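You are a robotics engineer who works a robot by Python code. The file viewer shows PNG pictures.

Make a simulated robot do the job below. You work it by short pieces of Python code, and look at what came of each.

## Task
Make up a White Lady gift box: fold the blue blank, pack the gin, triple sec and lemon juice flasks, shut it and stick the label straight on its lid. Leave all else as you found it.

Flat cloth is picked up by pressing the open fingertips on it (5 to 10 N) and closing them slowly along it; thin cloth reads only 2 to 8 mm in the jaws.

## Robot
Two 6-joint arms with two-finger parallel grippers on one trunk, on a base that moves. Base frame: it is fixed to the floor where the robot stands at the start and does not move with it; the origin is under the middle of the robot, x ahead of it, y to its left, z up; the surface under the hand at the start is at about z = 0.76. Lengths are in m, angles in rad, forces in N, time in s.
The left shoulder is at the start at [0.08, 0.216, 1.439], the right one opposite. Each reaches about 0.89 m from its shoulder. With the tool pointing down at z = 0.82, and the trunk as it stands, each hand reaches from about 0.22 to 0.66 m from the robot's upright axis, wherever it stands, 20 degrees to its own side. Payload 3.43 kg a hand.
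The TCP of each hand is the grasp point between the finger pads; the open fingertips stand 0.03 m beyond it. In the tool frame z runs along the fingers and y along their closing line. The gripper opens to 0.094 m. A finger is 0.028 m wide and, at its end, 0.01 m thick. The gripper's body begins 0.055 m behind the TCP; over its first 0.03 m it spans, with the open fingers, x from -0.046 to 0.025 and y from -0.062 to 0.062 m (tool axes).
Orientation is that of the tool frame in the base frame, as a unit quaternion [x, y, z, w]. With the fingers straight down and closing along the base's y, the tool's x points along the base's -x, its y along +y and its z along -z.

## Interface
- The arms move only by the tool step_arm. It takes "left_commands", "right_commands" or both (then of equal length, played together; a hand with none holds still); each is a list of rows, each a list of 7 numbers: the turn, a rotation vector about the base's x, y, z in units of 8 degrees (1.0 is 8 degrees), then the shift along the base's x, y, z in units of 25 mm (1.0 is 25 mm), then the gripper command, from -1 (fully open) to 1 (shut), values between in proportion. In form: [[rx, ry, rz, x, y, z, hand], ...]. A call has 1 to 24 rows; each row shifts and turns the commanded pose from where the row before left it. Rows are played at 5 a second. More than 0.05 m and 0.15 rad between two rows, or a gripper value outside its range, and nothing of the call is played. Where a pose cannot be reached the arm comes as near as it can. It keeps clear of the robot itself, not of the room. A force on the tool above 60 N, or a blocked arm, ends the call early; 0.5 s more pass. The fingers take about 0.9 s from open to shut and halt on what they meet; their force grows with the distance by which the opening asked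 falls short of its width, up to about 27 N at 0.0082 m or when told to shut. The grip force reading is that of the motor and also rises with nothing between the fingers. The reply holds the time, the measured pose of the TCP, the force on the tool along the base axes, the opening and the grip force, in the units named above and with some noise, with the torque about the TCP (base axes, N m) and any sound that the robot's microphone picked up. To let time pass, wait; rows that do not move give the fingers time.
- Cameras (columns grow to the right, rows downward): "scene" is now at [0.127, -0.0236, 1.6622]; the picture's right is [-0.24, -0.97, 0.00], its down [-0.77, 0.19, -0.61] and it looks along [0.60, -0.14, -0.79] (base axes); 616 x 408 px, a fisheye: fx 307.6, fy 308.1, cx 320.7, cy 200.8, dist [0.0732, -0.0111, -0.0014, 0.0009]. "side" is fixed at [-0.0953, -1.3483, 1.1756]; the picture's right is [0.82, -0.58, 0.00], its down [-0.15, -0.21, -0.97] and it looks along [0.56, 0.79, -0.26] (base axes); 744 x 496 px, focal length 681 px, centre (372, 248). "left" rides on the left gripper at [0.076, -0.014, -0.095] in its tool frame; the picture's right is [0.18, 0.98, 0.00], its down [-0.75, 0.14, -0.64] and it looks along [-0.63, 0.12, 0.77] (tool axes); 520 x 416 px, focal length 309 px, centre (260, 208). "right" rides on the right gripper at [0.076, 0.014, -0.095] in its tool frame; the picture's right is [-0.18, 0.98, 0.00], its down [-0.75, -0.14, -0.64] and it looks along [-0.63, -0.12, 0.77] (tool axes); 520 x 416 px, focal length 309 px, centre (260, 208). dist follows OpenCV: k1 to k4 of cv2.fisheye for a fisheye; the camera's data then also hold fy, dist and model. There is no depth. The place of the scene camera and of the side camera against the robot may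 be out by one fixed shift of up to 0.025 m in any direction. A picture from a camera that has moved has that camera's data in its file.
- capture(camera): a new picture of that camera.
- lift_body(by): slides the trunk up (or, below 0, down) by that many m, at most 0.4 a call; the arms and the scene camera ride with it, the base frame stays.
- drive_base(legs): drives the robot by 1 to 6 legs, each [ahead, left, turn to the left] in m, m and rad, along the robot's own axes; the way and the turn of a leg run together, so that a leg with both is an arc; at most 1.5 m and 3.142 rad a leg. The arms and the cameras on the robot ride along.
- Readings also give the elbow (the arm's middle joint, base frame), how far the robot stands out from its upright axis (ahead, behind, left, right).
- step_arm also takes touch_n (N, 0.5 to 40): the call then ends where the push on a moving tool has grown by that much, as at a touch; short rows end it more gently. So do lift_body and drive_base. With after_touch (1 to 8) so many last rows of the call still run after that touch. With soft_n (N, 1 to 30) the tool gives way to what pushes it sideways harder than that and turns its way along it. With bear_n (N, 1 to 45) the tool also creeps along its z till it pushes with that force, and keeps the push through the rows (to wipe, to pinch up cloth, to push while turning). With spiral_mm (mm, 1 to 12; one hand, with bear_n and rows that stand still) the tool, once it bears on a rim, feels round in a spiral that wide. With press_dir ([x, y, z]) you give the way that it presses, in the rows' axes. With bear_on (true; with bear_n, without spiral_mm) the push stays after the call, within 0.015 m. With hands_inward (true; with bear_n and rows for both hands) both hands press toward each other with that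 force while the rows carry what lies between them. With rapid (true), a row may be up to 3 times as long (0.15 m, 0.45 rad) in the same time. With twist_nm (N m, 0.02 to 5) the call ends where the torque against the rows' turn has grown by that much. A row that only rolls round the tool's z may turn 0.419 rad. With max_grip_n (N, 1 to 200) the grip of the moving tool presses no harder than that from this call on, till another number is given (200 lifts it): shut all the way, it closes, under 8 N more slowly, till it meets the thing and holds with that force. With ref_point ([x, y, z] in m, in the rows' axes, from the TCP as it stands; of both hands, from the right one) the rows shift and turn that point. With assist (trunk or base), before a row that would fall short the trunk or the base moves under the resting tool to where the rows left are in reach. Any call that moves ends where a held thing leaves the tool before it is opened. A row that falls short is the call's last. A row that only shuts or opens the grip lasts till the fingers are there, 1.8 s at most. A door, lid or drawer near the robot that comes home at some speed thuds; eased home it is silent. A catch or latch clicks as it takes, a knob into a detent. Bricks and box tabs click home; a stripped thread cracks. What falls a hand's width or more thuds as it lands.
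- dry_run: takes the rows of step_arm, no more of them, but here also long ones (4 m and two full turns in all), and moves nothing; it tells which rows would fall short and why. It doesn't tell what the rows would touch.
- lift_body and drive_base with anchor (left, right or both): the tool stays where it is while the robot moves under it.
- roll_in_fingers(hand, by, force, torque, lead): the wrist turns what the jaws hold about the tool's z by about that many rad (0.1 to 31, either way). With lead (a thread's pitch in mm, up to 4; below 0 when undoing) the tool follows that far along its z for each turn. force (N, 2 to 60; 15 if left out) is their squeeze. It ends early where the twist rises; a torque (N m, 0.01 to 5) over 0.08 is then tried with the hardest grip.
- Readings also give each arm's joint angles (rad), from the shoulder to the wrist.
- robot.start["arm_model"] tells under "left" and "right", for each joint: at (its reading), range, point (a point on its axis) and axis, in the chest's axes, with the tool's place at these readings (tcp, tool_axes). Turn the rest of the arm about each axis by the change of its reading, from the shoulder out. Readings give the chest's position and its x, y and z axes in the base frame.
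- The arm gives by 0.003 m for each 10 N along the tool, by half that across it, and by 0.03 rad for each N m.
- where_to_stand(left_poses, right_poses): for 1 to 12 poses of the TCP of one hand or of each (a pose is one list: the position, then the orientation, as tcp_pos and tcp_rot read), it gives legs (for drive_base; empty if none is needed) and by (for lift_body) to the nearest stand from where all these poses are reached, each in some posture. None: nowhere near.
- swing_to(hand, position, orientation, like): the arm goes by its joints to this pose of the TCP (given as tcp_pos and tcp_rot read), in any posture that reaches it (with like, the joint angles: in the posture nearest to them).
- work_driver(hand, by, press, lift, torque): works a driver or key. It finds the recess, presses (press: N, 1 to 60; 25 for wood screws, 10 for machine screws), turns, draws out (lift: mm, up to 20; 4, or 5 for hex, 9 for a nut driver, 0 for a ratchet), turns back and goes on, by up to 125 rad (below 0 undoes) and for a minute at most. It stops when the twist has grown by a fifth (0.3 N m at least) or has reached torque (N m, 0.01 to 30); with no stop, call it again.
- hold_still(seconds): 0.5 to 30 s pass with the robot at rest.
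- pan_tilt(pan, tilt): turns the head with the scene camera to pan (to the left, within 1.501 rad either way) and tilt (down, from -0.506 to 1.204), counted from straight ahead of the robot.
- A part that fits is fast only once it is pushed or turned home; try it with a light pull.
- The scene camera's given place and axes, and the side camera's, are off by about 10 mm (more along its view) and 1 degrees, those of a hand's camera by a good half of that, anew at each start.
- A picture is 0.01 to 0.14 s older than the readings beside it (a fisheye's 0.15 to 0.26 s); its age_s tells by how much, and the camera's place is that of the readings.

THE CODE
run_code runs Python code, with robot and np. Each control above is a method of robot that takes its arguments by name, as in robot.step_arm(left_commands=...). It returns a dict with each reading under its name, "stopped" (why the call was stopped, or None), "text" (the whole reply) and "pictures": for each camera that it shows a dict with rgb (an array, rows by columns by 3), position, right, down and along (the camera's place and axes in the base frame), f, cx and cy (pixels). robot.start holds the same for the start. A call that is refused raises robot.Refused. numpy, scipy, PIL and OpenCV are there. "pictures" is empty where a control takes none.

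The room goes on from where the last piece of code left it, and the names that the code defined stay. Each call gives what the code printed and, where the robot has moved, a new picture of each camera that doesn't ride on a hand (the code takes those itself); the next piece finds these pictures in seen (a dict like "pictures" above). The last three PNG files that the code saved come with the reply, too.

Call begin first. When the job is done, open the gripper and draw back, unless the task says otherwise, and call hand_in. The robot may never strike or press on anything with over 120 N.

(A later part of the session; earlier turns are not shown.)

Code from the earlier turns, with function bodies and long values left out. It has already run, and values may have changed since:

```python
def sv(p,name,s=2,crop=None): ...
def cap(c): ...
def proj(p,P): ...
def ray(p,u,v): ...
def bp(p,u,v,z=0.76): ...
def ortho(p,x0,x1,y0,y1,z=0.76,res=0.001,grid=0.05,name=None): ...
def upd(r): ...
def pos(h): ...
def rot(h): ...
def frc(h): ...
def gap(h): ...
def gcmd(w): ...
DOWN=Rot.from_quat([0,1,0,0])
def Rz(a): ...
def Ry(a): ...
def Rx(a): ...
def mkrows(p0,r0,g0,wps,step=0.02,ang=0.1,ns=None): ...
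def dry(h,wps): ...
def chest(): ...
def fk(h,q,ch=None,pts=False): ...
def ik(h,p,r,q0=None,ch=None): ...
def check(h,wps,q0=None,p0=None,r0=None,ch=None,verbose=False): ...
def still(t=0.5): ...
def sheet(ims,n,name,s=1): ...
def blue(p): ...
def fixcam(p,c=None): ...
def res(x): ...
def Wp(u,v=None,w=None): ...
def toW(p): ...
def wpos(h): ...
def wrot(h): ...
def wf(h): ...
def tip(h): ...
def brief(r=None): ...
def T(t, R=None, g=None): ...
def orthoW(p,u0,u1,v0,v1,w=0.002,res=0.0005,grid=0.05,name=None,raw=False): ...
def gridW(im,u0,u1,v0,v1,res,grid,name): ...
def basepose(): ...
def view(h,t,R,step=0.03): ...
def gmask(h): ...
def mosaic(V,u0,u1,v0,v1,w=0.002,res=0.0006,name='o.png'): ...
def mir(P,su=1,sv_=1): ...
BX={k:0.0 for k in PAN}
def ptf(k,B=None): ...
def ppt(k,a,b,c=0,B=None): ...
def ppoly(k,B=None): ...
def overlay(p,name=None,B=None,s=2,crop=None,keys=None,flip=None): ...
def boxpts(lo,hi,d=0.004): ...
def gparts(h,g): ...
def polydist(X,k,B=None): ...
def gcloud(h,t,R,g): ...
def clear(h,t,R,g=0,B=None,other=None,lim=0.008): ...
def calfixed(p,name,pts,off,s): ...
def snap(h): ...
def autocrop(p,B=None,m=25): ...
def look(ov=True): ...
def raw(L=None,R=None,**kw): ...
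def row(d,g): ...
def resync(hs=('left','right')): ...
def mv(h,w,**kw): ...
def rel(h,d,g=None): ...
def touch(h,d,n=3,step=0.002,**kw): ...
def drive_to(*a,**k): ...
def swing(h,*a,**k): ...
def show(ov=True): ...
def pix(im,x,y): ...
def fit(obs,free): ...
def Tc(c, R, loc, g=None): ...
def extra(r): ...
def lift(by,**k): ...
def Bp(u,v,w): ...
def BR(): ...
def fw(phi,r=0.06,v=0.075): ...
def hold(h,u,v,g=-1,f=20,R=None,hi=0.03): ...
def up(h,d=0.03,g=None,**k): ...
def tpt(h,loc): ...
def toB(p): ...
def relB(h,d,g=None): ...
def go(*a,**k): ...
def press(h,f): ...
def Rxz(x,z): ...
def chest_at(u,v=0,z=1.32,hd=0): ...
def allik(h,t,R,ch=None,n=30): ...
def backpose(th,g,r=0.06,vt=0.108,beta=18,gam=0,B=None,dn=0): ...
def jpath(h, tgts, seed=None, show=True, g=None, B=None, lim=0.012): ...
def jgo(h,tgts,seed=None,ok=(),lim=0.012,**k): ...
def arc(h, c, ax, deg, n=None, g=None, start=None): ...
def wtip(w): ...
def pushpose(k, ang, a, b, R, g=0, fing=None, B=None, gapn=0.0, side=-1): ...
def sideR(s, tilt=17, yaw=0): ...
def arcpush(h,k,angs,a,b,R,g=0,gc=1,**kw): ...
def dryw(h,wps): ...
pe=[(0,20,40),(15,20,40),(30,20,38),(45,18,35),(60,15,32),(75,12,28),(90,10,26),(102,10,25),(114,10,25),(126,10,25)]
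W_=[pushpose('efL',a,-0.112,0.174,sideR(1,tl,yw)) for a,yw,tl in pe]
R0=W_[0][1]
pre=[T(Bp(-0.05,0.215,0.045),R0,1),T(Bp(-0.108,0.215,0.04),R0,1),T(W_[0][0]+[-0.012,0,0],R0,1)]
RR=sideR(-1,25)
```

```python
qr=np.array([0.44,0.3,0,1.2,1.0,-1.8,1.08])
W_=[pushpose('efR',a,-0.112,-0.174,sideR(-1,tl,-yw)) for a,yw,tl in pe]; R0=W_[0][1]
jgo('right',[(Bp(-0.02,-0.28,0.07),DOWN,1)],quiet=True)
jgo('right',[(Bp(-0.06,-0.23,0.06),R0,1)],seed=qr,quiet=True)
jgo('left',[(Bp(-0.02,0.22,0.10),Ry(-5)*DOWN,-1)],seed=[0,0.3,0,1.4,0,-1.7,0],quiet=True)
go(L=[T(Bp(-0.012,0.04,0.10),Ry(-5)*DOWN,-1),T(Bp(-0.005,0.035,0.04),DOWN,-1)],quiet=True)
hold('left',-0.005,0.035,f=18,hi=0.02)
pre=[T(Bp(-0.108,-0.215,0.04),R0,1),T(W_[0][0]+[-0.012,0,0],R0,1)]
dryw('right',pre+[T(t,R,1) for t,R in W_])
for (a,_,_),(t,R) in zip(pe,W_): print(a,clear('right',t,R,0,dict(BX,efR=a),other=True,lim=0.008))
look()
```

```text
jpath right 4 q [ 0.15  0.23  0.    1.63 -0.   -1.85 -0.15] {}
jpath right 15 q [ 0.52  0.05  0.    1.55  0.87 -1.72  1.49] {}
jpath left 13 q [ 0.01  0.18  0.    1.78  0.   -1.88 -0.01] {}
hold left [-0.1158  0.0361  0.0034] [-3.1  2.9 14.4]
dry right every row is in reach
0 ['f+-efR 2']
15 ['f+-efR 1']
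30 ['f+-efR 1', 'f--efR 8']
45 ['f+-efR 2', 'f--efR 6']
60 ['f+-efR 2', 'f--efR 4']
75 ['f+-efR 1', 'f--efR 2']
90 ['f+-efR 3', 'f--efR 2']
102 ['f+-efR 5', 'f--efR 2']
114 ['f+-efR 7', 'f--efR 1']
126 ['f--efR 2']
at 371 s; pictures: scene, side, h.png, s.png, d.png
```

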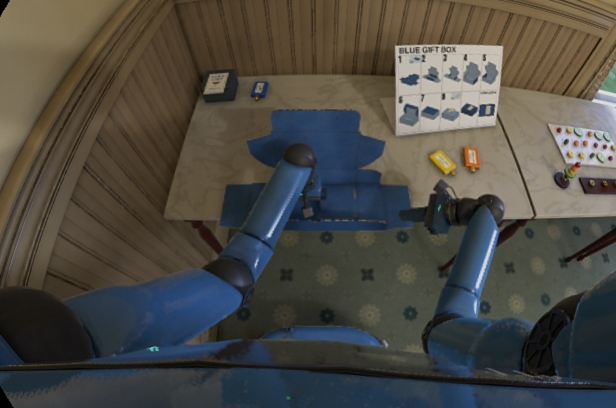

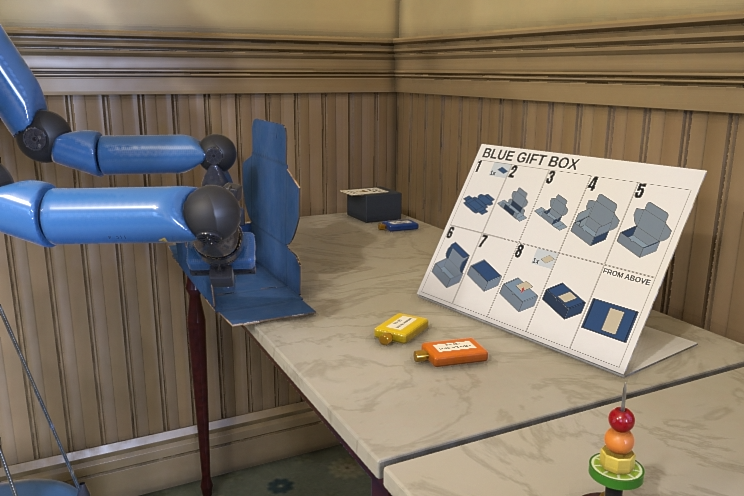

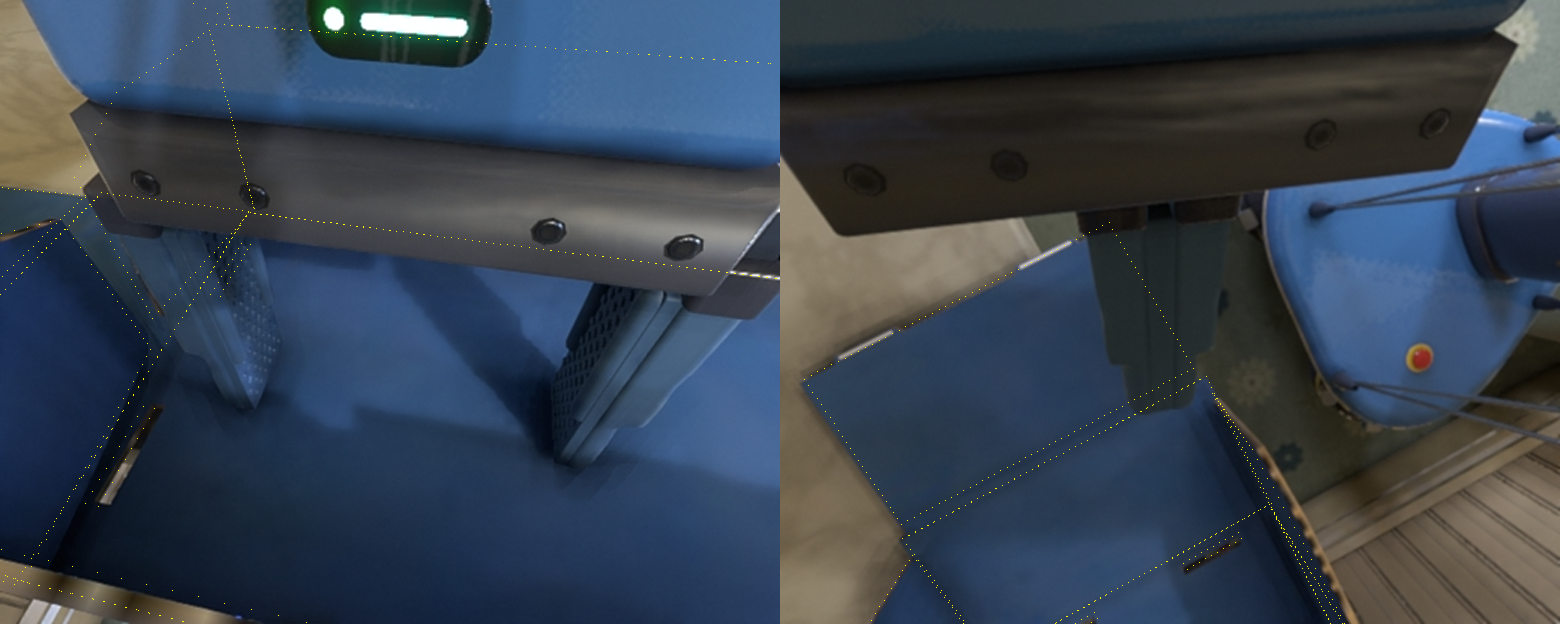

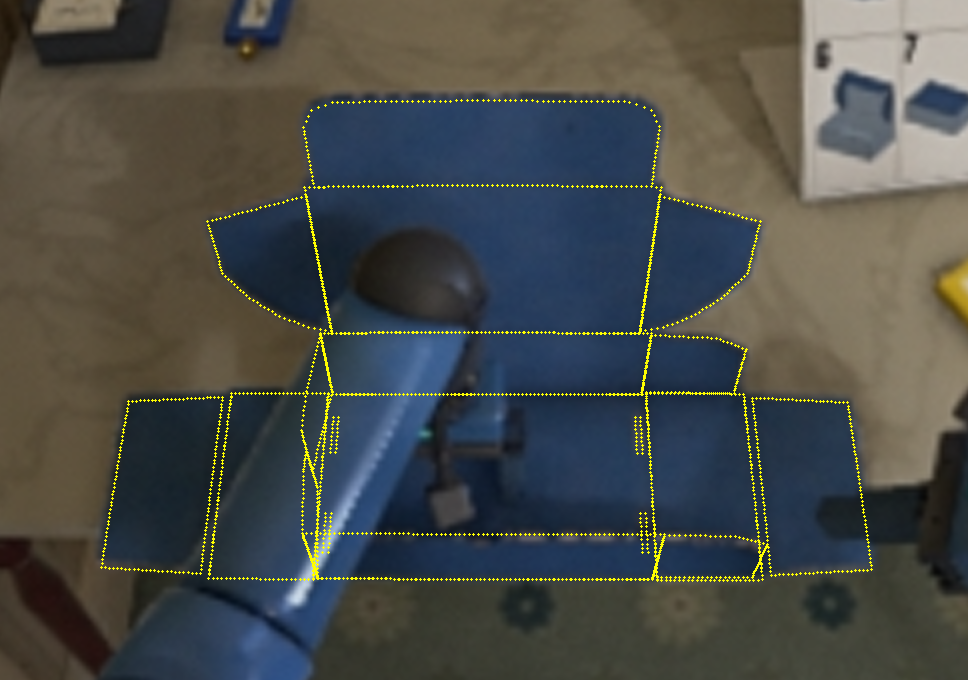

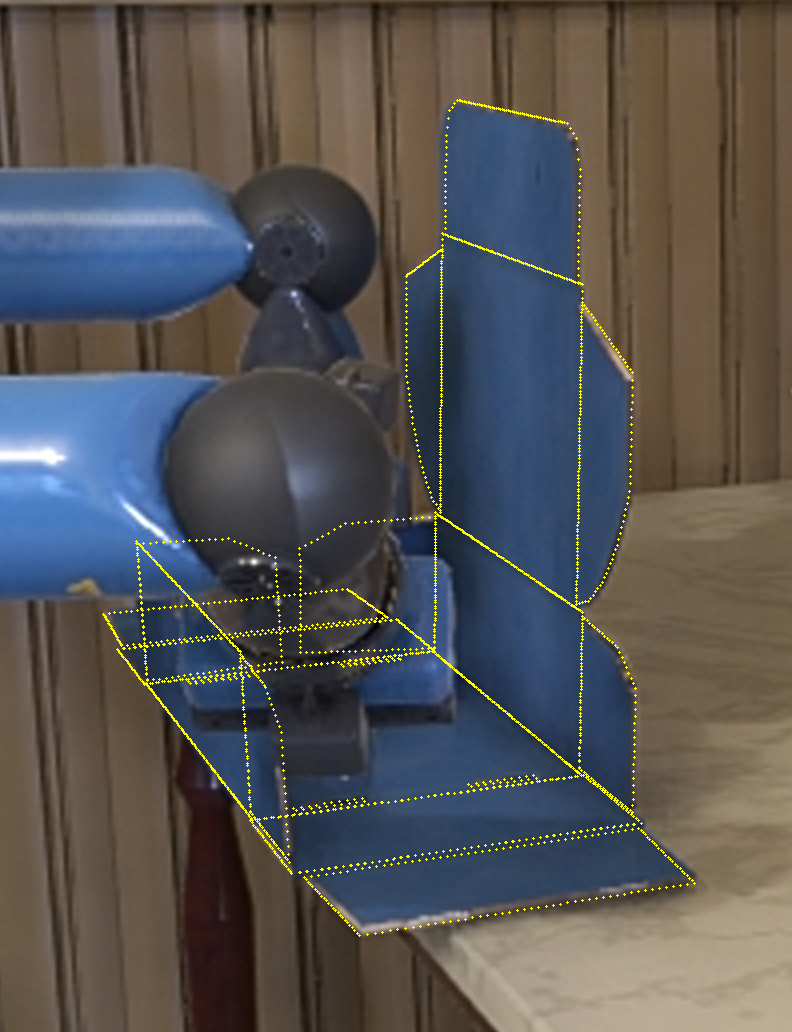

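```python
BX['front']=86
go(R=pre,step=0.012,quiet=True)
go(R=[T(t,R,1) for t,R in W_],step=0.006,hold=3)
go(R=[T(t,R,1) for t,R in W_[8:4:-1]],step=0.008,quiet=True)
RR=sideR(-1,20)
go(R=T(Bp(-0.02,-0.205,0.05),RR,1),quiet=True); BX['efR']=85
up('left',0.015)
drive_to(-0.53,0,0,anchor='both'); lift(-0.03,anchor='both')
hold('left',-0.005,0.035,f=18,hi=0.015)
pre=[T(Bp(0.105,-0.203,0.04),RR,1),T(Bp(0.10,-0.175,0.036),RR,1)]
angs=[0,15,30,45,60,75,90,102,114,127]
dryw('right',pre+[T(*pushpose('ebR',x,0.112,-0.174,RR),1) for x in angs]); check('right',pre,verbose=True)
```

```text
L tip [-0.1156  0.036   0.0034] z [ 0. -0. -1.] y [-0.  1. -0.] F [-2.7  2.6 13.6] gap 0.0936 gf 0.1
R tip [-0.1338 -0.0951  0.0384] z [ 0.16  0.89 -0.42] y [ 0.98 -0.17 -0.  ] F [ 0.2 -0.9  1. ] gap 0.0002 gf 21.0
base [-0.53   0.005  0.47 ] None
  >> right hand out of reach, approached as far as the arm can: row 1
chest [0.0027, -0.0686, 1.3518] None
hold left [-0.1138  0.0381  0.003 ] [-1.7  2.9 12.3]
dry right every row is in reach
right qmin [ 0.39  0.2   0.    0.31  1.03 -1.97  0.86] qmax [ 0.55  0.66  0.    1.11  1.07 -1.71  1.11]
at 391 s; pictures: scene, side
```

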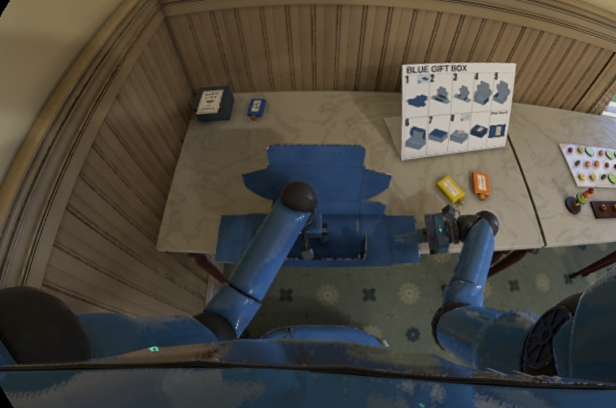

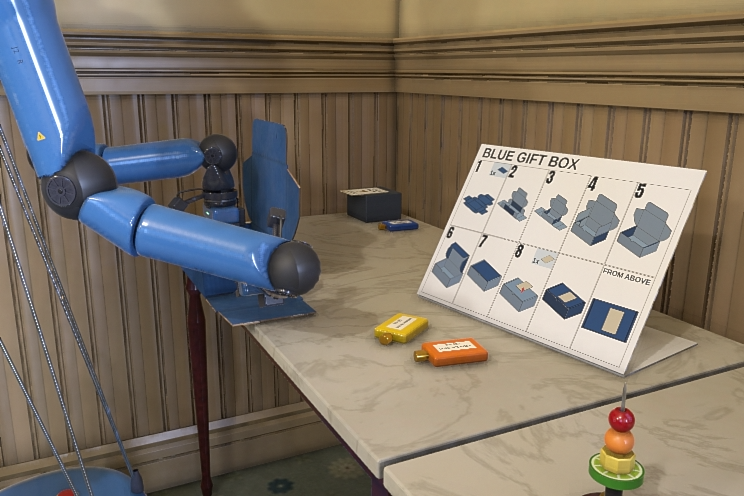

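```python
RR=sideR(-1,28,-8)
pre=[T(Bp(0.0,-0.203,0.045),RR,1),T(Bp(0.103,-0.203,0.038),RR,1),T(Bp(0.10,-0.175,0.034),RR,1)]
Rs=[sideR(-1,28-8*min(1,x/90),-8+8*min(1,x/45)) for x in angs]
WB=[pushpose('ebR',x,0.112,-0.174,R_) for x,R_ in zip(angs,Rs)]
print(check('right',pre+[T(t,R,1) for t,R in WB],verbose=True))
for x,(t,R) in zip(angs,WB): print(x,clear('right',t,R,0,dict(BX,ebR=x),other=True,lim=0.008))
go(R=pre,step=0.012,quiet=True)
go(R=[T(t,R,1) for t,R in WB],step=0.006,hold=3)
go(R=[T(t,R,1) for t,R in WB[8:4:-1]],step=0.008,quiet=True)
go(R=T(Bp(-0.01,-0.18,0.075),sideR(-1,28,-10),-1),quiet=True,hold=3); BX['ebR']=84; still(1); look()
```

```text
right qmin [ 0.27  0.06  0.    0.95  1.01 -1.94  1.16] qmax [ 0.58  0.36  0.    1.38  1.16 -1.66  1.25]
True
0 ['f--ebR 0']
15 ['f--ebR 1']
30 ['f--ebR 2']
45 ['f--ebR 2']
60 ['f+-ebR 6', 'f--ebR 2']
75 ['f+-ebR 4', 'f--ebR 1']
90 ['f+-ebR 1', 'f--ebR 1']
102 ['f+-ebR 1', 'f--ebR 4']
114 ['f+-ebR 2', 'f--ebR 6']
127 ['f+-ebR 2', 'f--ebR 8']
L tip [-0.1137  0.038   0.003 ] z [ 0. -0. -1.] y [-0.  1. -0.] F [-1.5  2.6 12.4] gap 0.0931 gf 0.1
R tip [-0.0827 -0.0945  0.0399] z [ 0.01  0.94 -0.34] y [ 1.   -0.    0.01] F [ 0.  -0.7  0.8] gap 0.0002 gf 21.2
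at 405 s; pictures: scene, side, h.png, s.png, d.png
```

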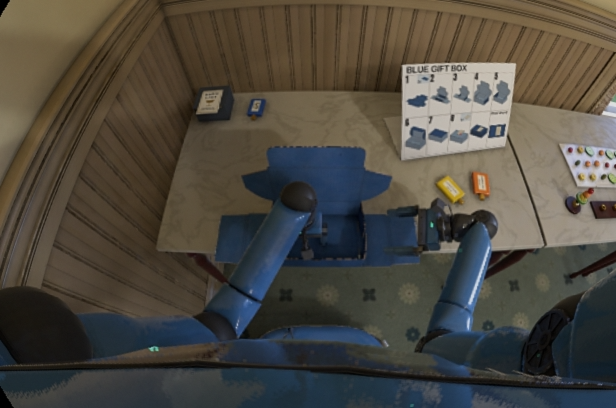

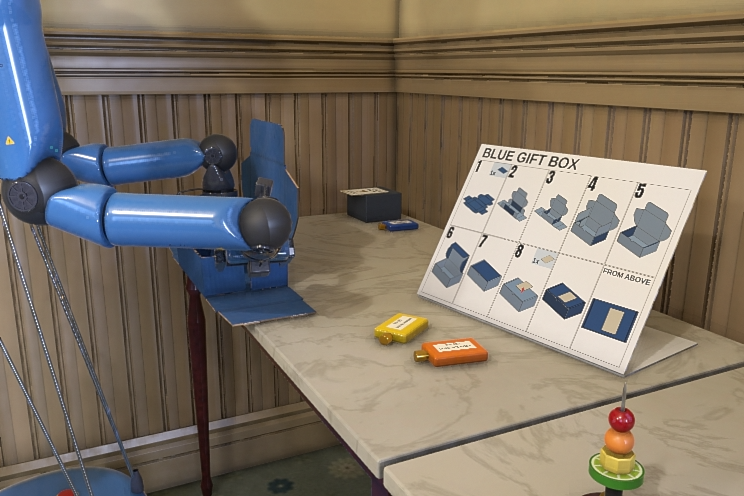

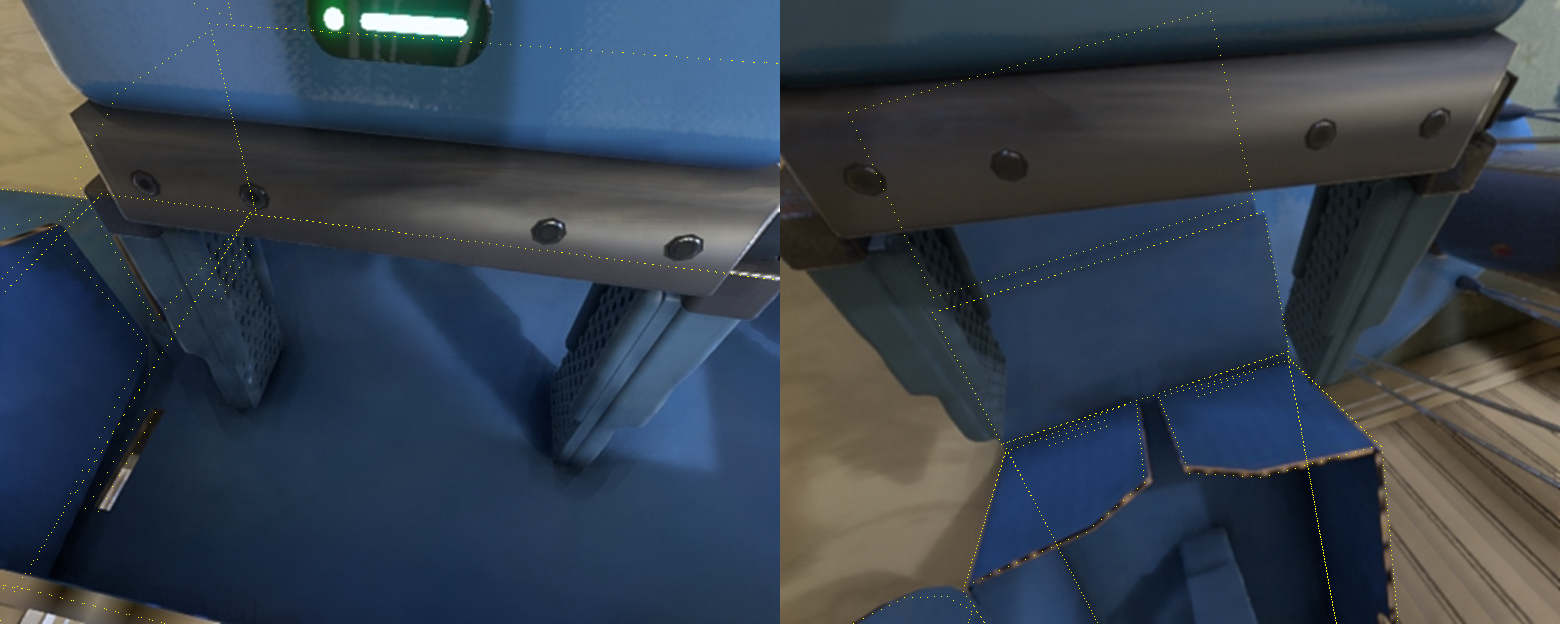

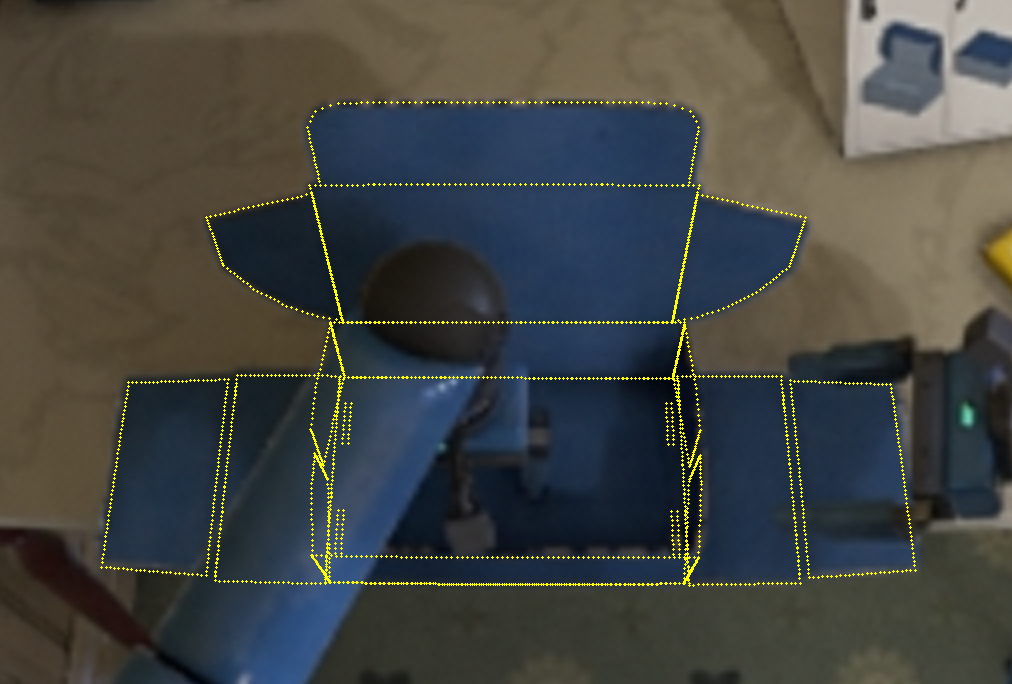

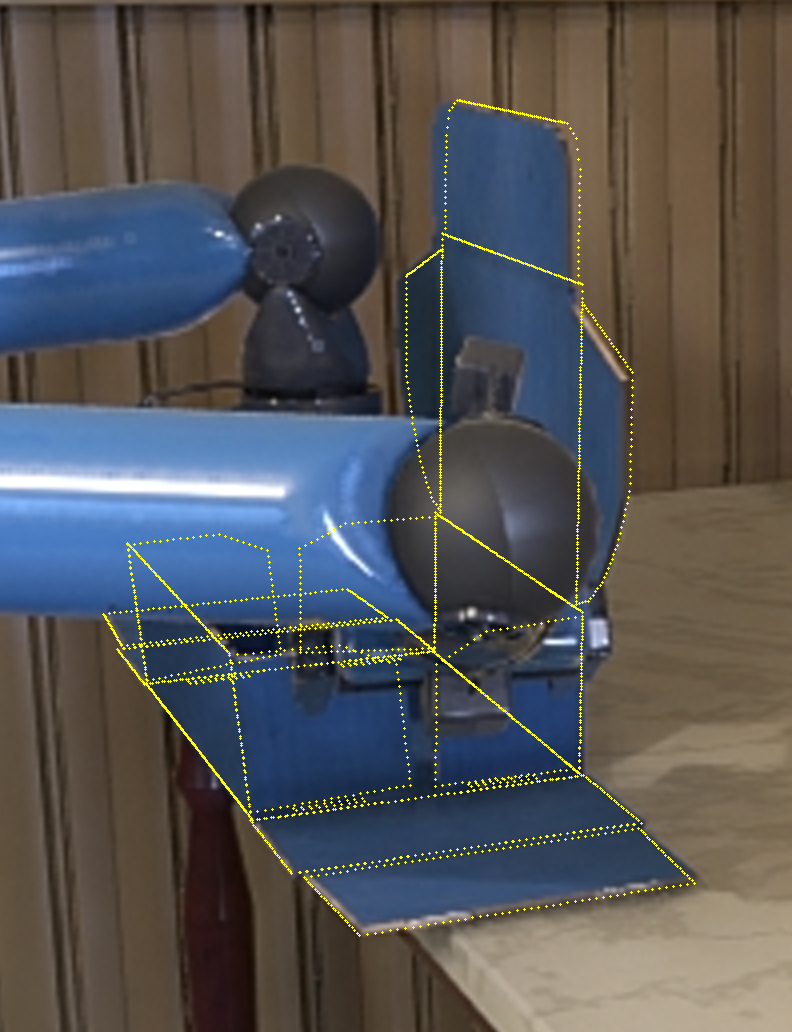

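```python
BX.update(back=88,front=87,ebR=85,efR=86)
up('left',0.02); go(R=T(Bp(-0.08,-0.22,0.09),sideR(-1,45,-20),1),quiet=True)
drive_to(-0.67,0,0,anchor='both')
hold('left',-0.008,-0.015,f=26,hi=0.018)
Rh=BR()*Ry(-50)*DOWN
def hookpose(s,th,r=0.06):
    k='sL' if s>0 else 'sR'; Q=ppt(k,-0.0775,s*(0.122+r),-0.0015,dict(BX,**{k:th})); return Q-Rh.apply([-0.014,-s*0.015,-0.035]),Rh
for th in (0,20,45,70,90):
    t,R=hookpose(-1,th); q,e=ik('right',*T(t,R)[:2],[0,0,0,1.5,0,-0.6,0]); print(th,t,q.round(2),round(e,4),clear('right',t,R,0,dict(BX,sR=th),other=True,lim=0.012))
t0=hookpose(-1,0)[0]
w=jpath('right',[(t0+[-0.04,0,0.07],Rh,1)],seed=[0,0,0,1.5,0,-0.6,0])
dryw('right',w+[T(t0+[-0.04,0,-0.008],Rh,1),T(t0+[0,0,-0.008],Rh,1)]+[T(*hookpose(-1,x),1) for x in (30,60,90)])
```

```text
base [-0.671  0.002  0.069] None
hold left [-0.1164 -0.0125  0.0028] [-5.1  6.5 21.8]
0 [-0.1689 -0.1947 -0.0332] [-0.08 -0.26  0.    1.57 -0.14 -0.45  0.17] 0.0 ['f+-sR 2', 'f+-spR 4', 'f+-inR 8', 'f--sR 2', 'f--spR 3', 'f--inR 4']
20 [-0.1689 -0.1916 -0.0126] [-0.09 -0.27  0.    1.66 -0.14 -0.52  0.18] 0.0 ['f+-sR 2', 'f+-spR 8', 'f+-inR 11', 'f--sR 5', 'f--spR 8', 'f--inR 9']
45 [-0.1689 -0.1782  0.0096] [-0.14 -0.29  0.    1.74 -0.2  -0.6   0.26] 0.0 ['f+-sR 2', 'f+-spR 12', 'f--sR 10']
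70 [-0.169  -0.1566  0.0241] [-0.23 -0.28  0.    1.78 -0.29 -0.66  0.38] 0.0 ['f+-sR 2']
90 [-0.169  -0.1362  0.0283] [-0.31 -0.27  0.    1.78 -0.37 -0.7   0.49] 0.0 ['f+-front 5', 'f+-efR 4', 'f+-sR 1', 'OTHER 30']
jpath right 14 q [-0.09 -0.41  0.    1.92 -0.12 -0.64  0.16] {'f+-inR': 10, 'f--inR': 10}
dry right every row is in reach
at 415 s; pictures: scene, side
```

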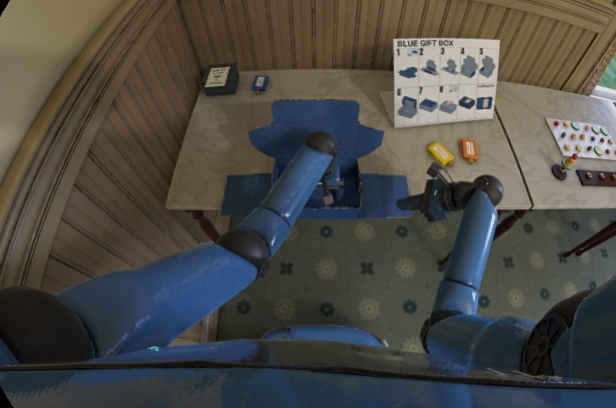

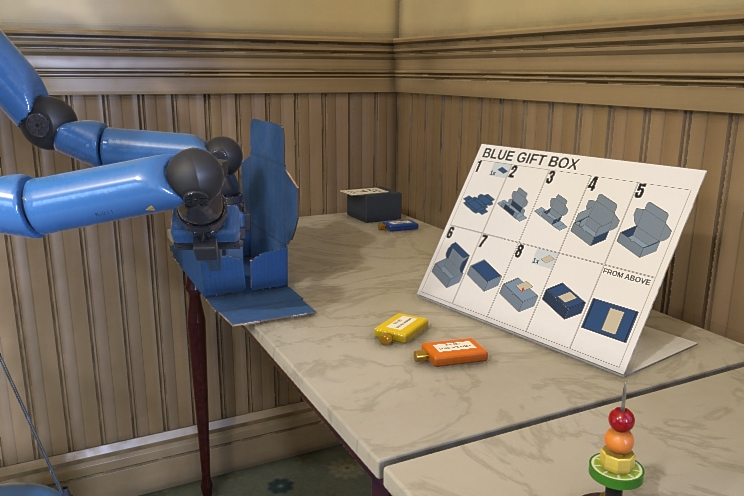

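```python
jgo('right',[(t0+[-0.03,-0.02,0.12],Rh,1)],seed=[0,0,0,1.5,0,-0.6,0],quiet=True)
go(R=[T(t0+[-0.05,0.005,0.06],Rh,1),T(t0+[-0.045,0.008,-0.008],Rh,1),T(t0+[0,0.008,-0.008],Rh,1)],step=0.012)
go(R=[T(*hookpose(-1,x,0.056),1) for x in (5,15,25)],step=0.005,hold=3)
go(R=[T(*hookpose(-1,x,0.058),1) for x in (38,50)],step=0.005,hold=3)
BX['sR']=50; look()
```

```text
jpath right 16 q [ 0.01 -0.4   0.    2.07  0.01 -0.79 -0.01] {}
L tip [-0.1162 -0.0127  0.0028] z [ 0.  0. -1.] y [-0.  1.  0.] F [-3.4  5.9 19.8] gap 0.0935 gf 0.0
R tip [-0.1686 -0.1849 -0.0385] z [ 0.77  0.   -0.64] y [-0.  1.  0.] F [-0.   0.7  1.3] gap 0.0 gf 21.6
L tip [-0.1159 -0.0121  0.0022] z [ 0.  0. -1.] y [-0.  1.  0.] F [-3.5  5.4 18.8] gap 0.0935 gf 0.2
R tip [-0.1693 -0.1846 -0.0093] z [ 0.77  0.   -0.64] y [-0.  1. -0.] F [-0.4 -1.  -2.9] gap 0.0 gf 20.9
L tip [-0.1156 -0.0122  0.0022] z [ 0.01  0.   -1.  ] y [-0.01  1.    0.  ] F [-2.5  4.6 19.5] gap 0.0935 gf 0.1
R tip [-0.1686 -0.174   0.0119] z [ 0.77  0.   -0.64] y [-0.  1.  0.] F [-2.6 -0.8 -2. ] gap 0.0 gf 20.9
at 429 s; pictures: scene, side, h.png, s.png, d.png
```

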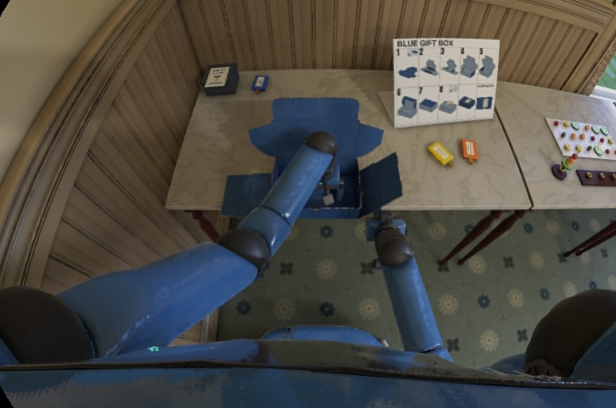

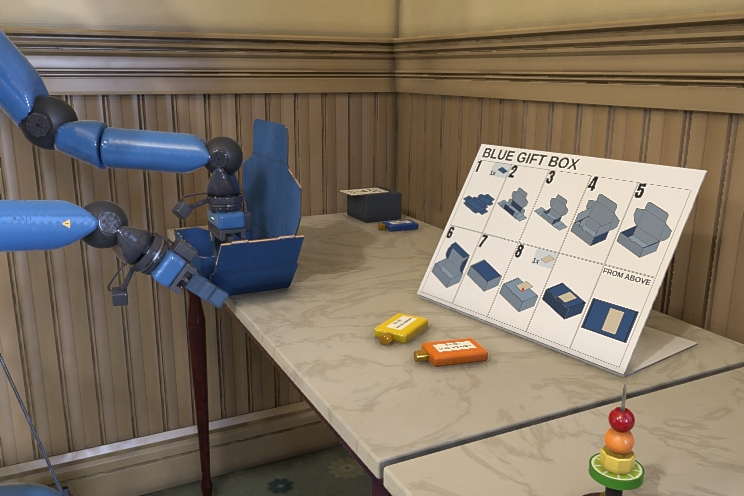

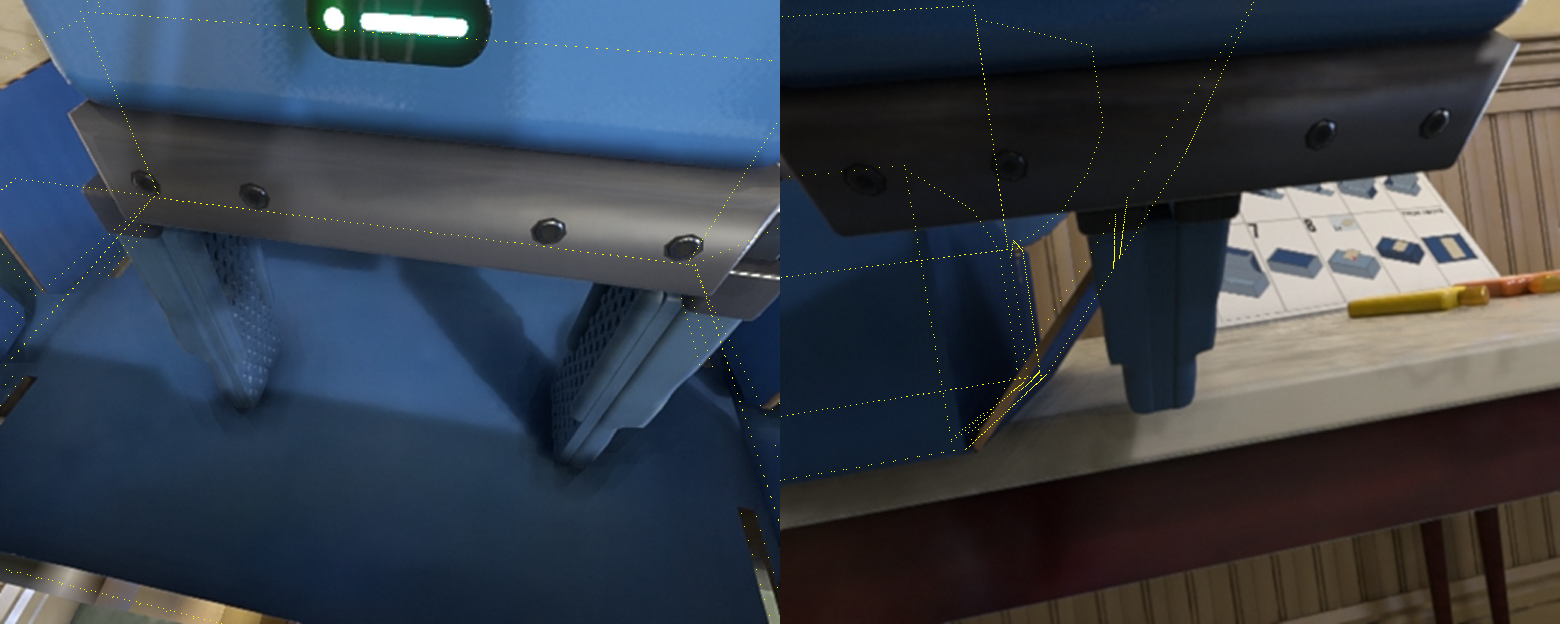

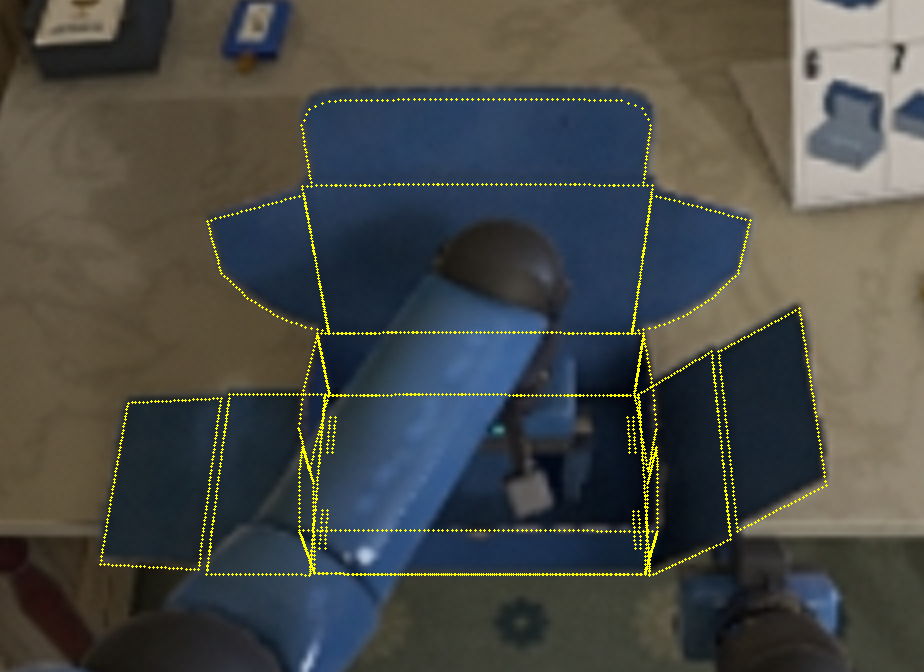

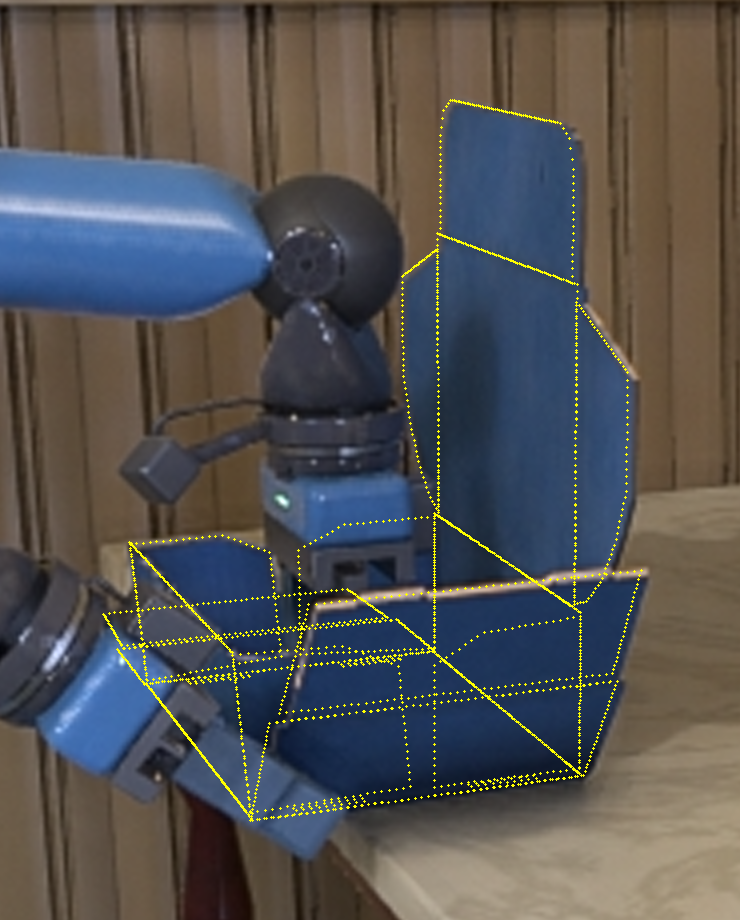

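```python
go(R=[T(*hookpose(-1,x,0.06),1) for x in (62,74,84)],step=0.005,hold=3)
go(R=[T(*hookpose(-1,x,0.06),1) for x in (90,)],step=0.003,hold=3)
BX.update(sR=90,efR=90,ebR=90); look()
```

```text
L tip [-0.1156 -0.0122  0.0022] z [ 0.  0. -1.] y [-0.01  1.    0.  ] F [-2.6  4.5 19.1] gap 0.0935 gf 0.1
R tip [-0.1687 -0.143   0.0284] z [ 0.77  0.   -0.64] y [0. 1. 0.] F [ 0.4 -0.8 -0.1] gap 0.0 gf 21.5
L tip [-0.1155 -0.0122  0.0022] z [ 0.01  0.   -1.  ] y [-0.01  1.    0.  ] F [-2.6  5.3 19.1] gap 0.0935 gf 0.1
R tip [-0.1683 -0.1356  0.0278] z [ 0.77  0.   -0.64] y [-0.  1.  0.] F [-0.5 -1.3  0.4] gap 0.0 gf 21.2
at 433 s; pictures: scene, side, h.png, s.png, d.png
```

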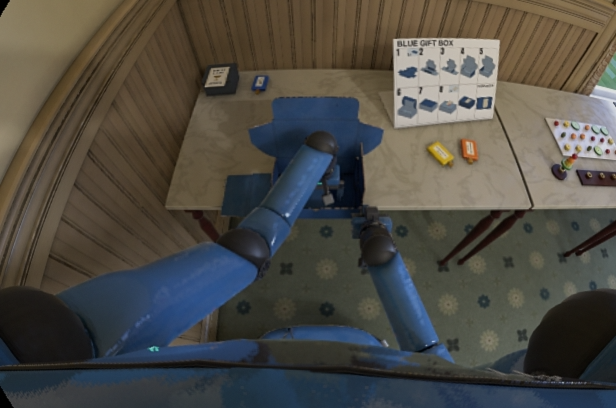

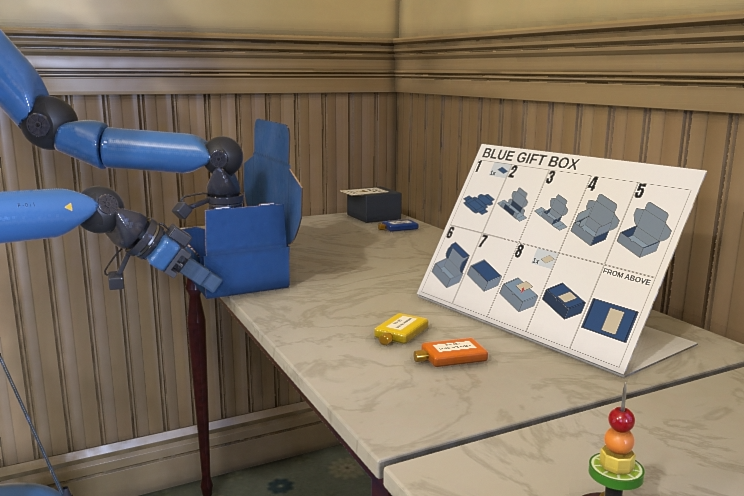

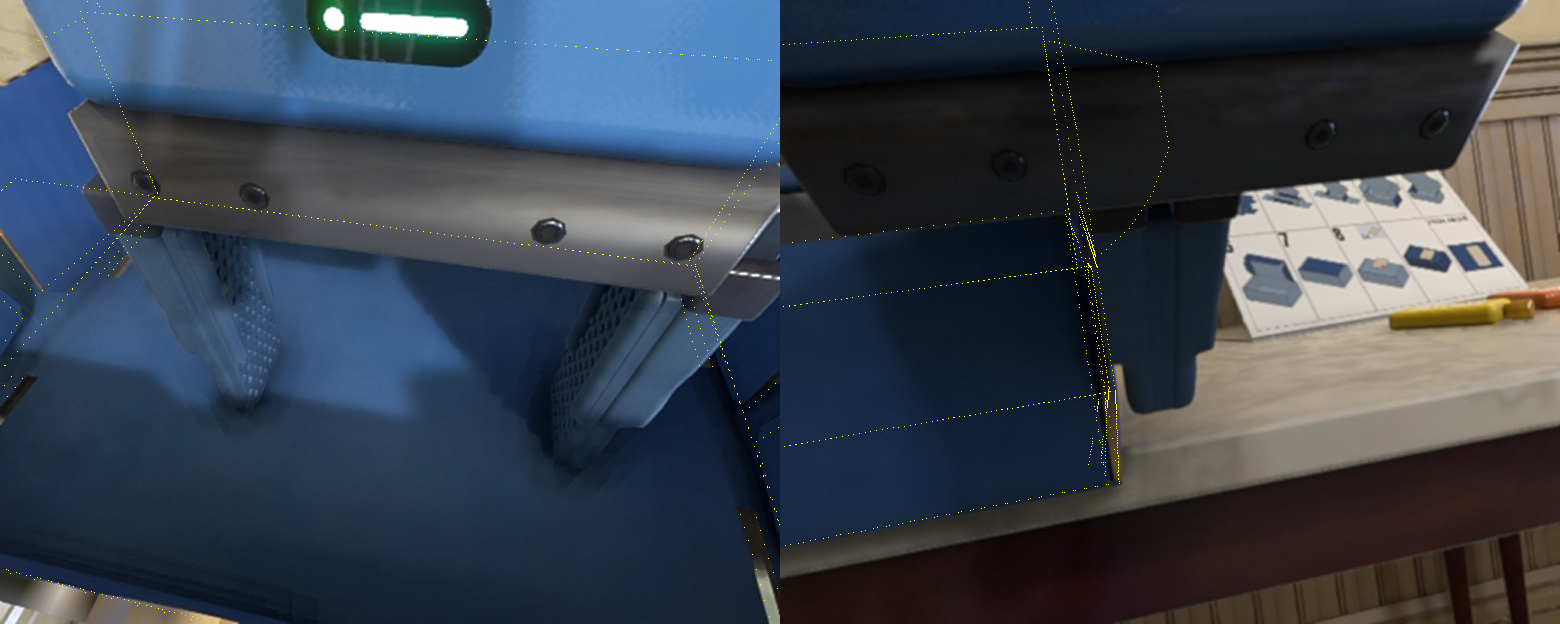

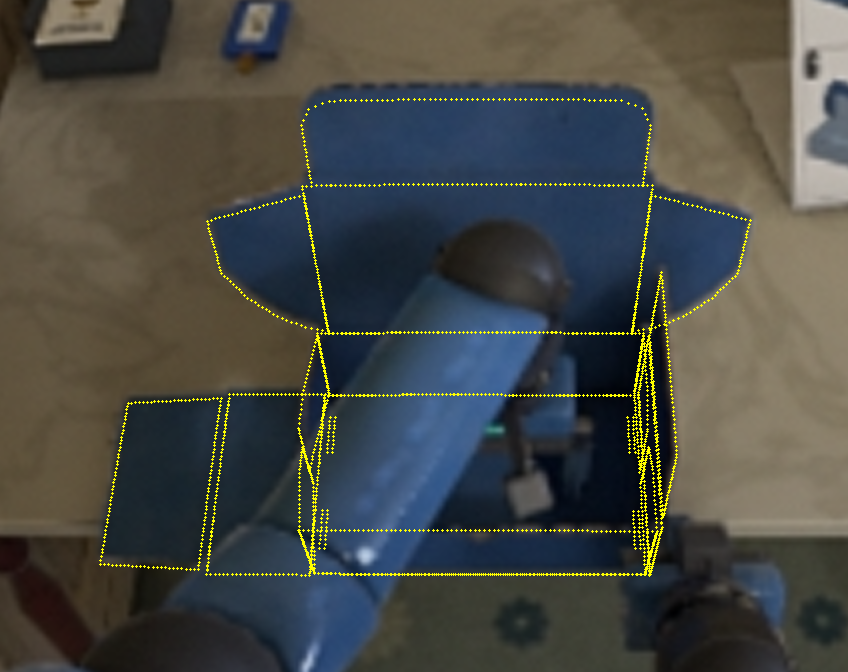

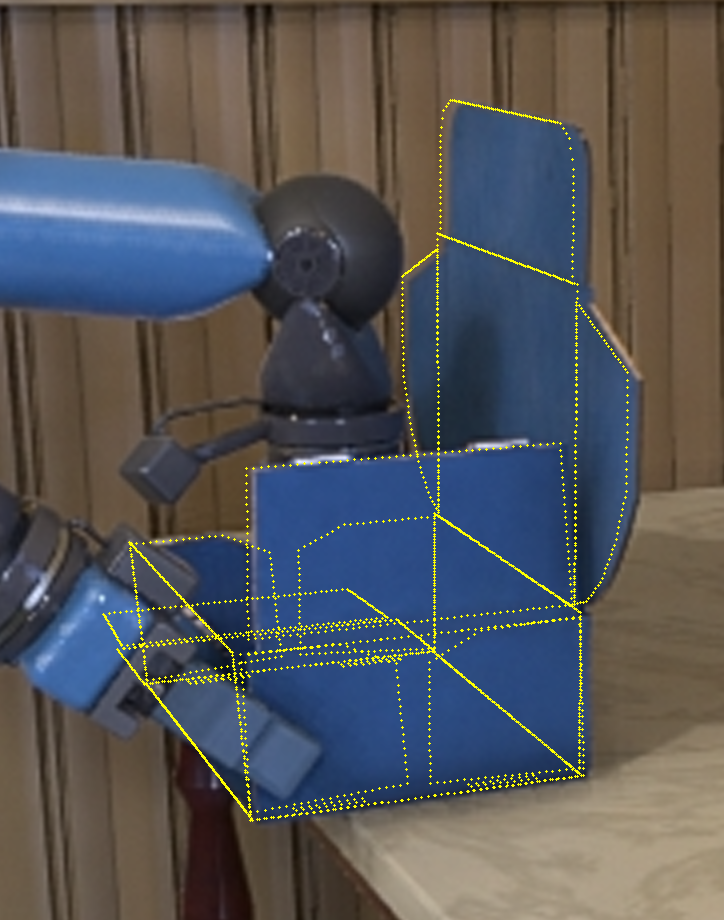

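```python
go(R=[T(*hookpose(-1,x,0.06),1) for x in (78,66,54,42)],step=0.008,quiet=True)
go(R=rel('right',[-0.045,-0.01,0.01]),quiet=True); still(1)
BX.update(sR=56); look()
def rollpose(s,al,g,vo,wo,u=0.0):
    a=np.radians(al); R=Rxz([-1,0,0],[0,-s*np.cos(a),-np.sin(a)]); d=np.array([0,-s*np.sin(a),np.cos(a)])
    return Bp(*(np.array([u,s*vo,wo])+d*g/2)),BR()*R
ROLL=[(8,.055,.225,.034),(8,.055,.19,.036),(8,.06,.165,.041),(8,.068,.145,.046),(10,.078,.13,.05),(14,.085,.1235,.05),(30,.085,.1235,.05),(42,.085,.1235,.05),(54,.083,.1235,.05),(66,.078,.1235,.05),(80,.068,.1235,.05),(90,.055,.1235,.045),(90,.036,.1235,.031),(90,.02,.1235,.022)]
for u,z in((-0.56,1.32),(-0.60,1.30),(-0.58,1.30),(-0.56,1.29)):
    ch=chest_at(u,0,z); q=np.array([0.4,0.3,0,1.0,1.2,-1.7,-0.3]); Q=[];E=0
    for x in ROLL: q,e=ik('right',*T(*rollpose(-1,*x))[:2],q,ch); Q.append(q); E=max(E,e)
    ql,el=ik('left',*T(Bp(-0.005,0.047,0.02),DOWN)[:2],ch=ch)
    print(u,z,np.min(Q,0).round(2),np.max(Q,0).round(2),round(E,4),ql.round(2))
```

```text
-0.56 1.32 [-0.32  0.06  0.    0.95  0.   -2.01 -0.43] [ 0.56  0.3   0.    1.86  1.34 -1.83  0.32] 0.0112 [-0.43  0.14  0.    1.7   0.   -1.84  0.43]
-0.6 1.3 [-0.29  0.17  0.    0.84  0.   -2.01 -0.42] [ 0.52  0.42  0.    1.78  1.36 -1.83  0.29] 0.0018 [-0.39  0.24  0.    1.62  0.   -1.87  0.39]
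-0.58 1.3 [-0.3   0.12  0.    0.98  0.   -2.01 -0.37] [ 0.54  0.34  0.    1.85  1.37 -1.85  0.3 ] 0.0098 [-0.41  0.19  0.    1.69  0.   -1.89  0.41]
-0.56 1.29 [-0.32  0.07  0.    1.15  0.   -2.01 -0.29] [ 0.56  0.24  0.    1.93  1.38 -1.88  0.32] 0.0195 [-0.43  0.15  0.    1.78  0.   -1.93  0.43]
at 437 s; pictures: scene, side, h.png, s.png, d.png
```

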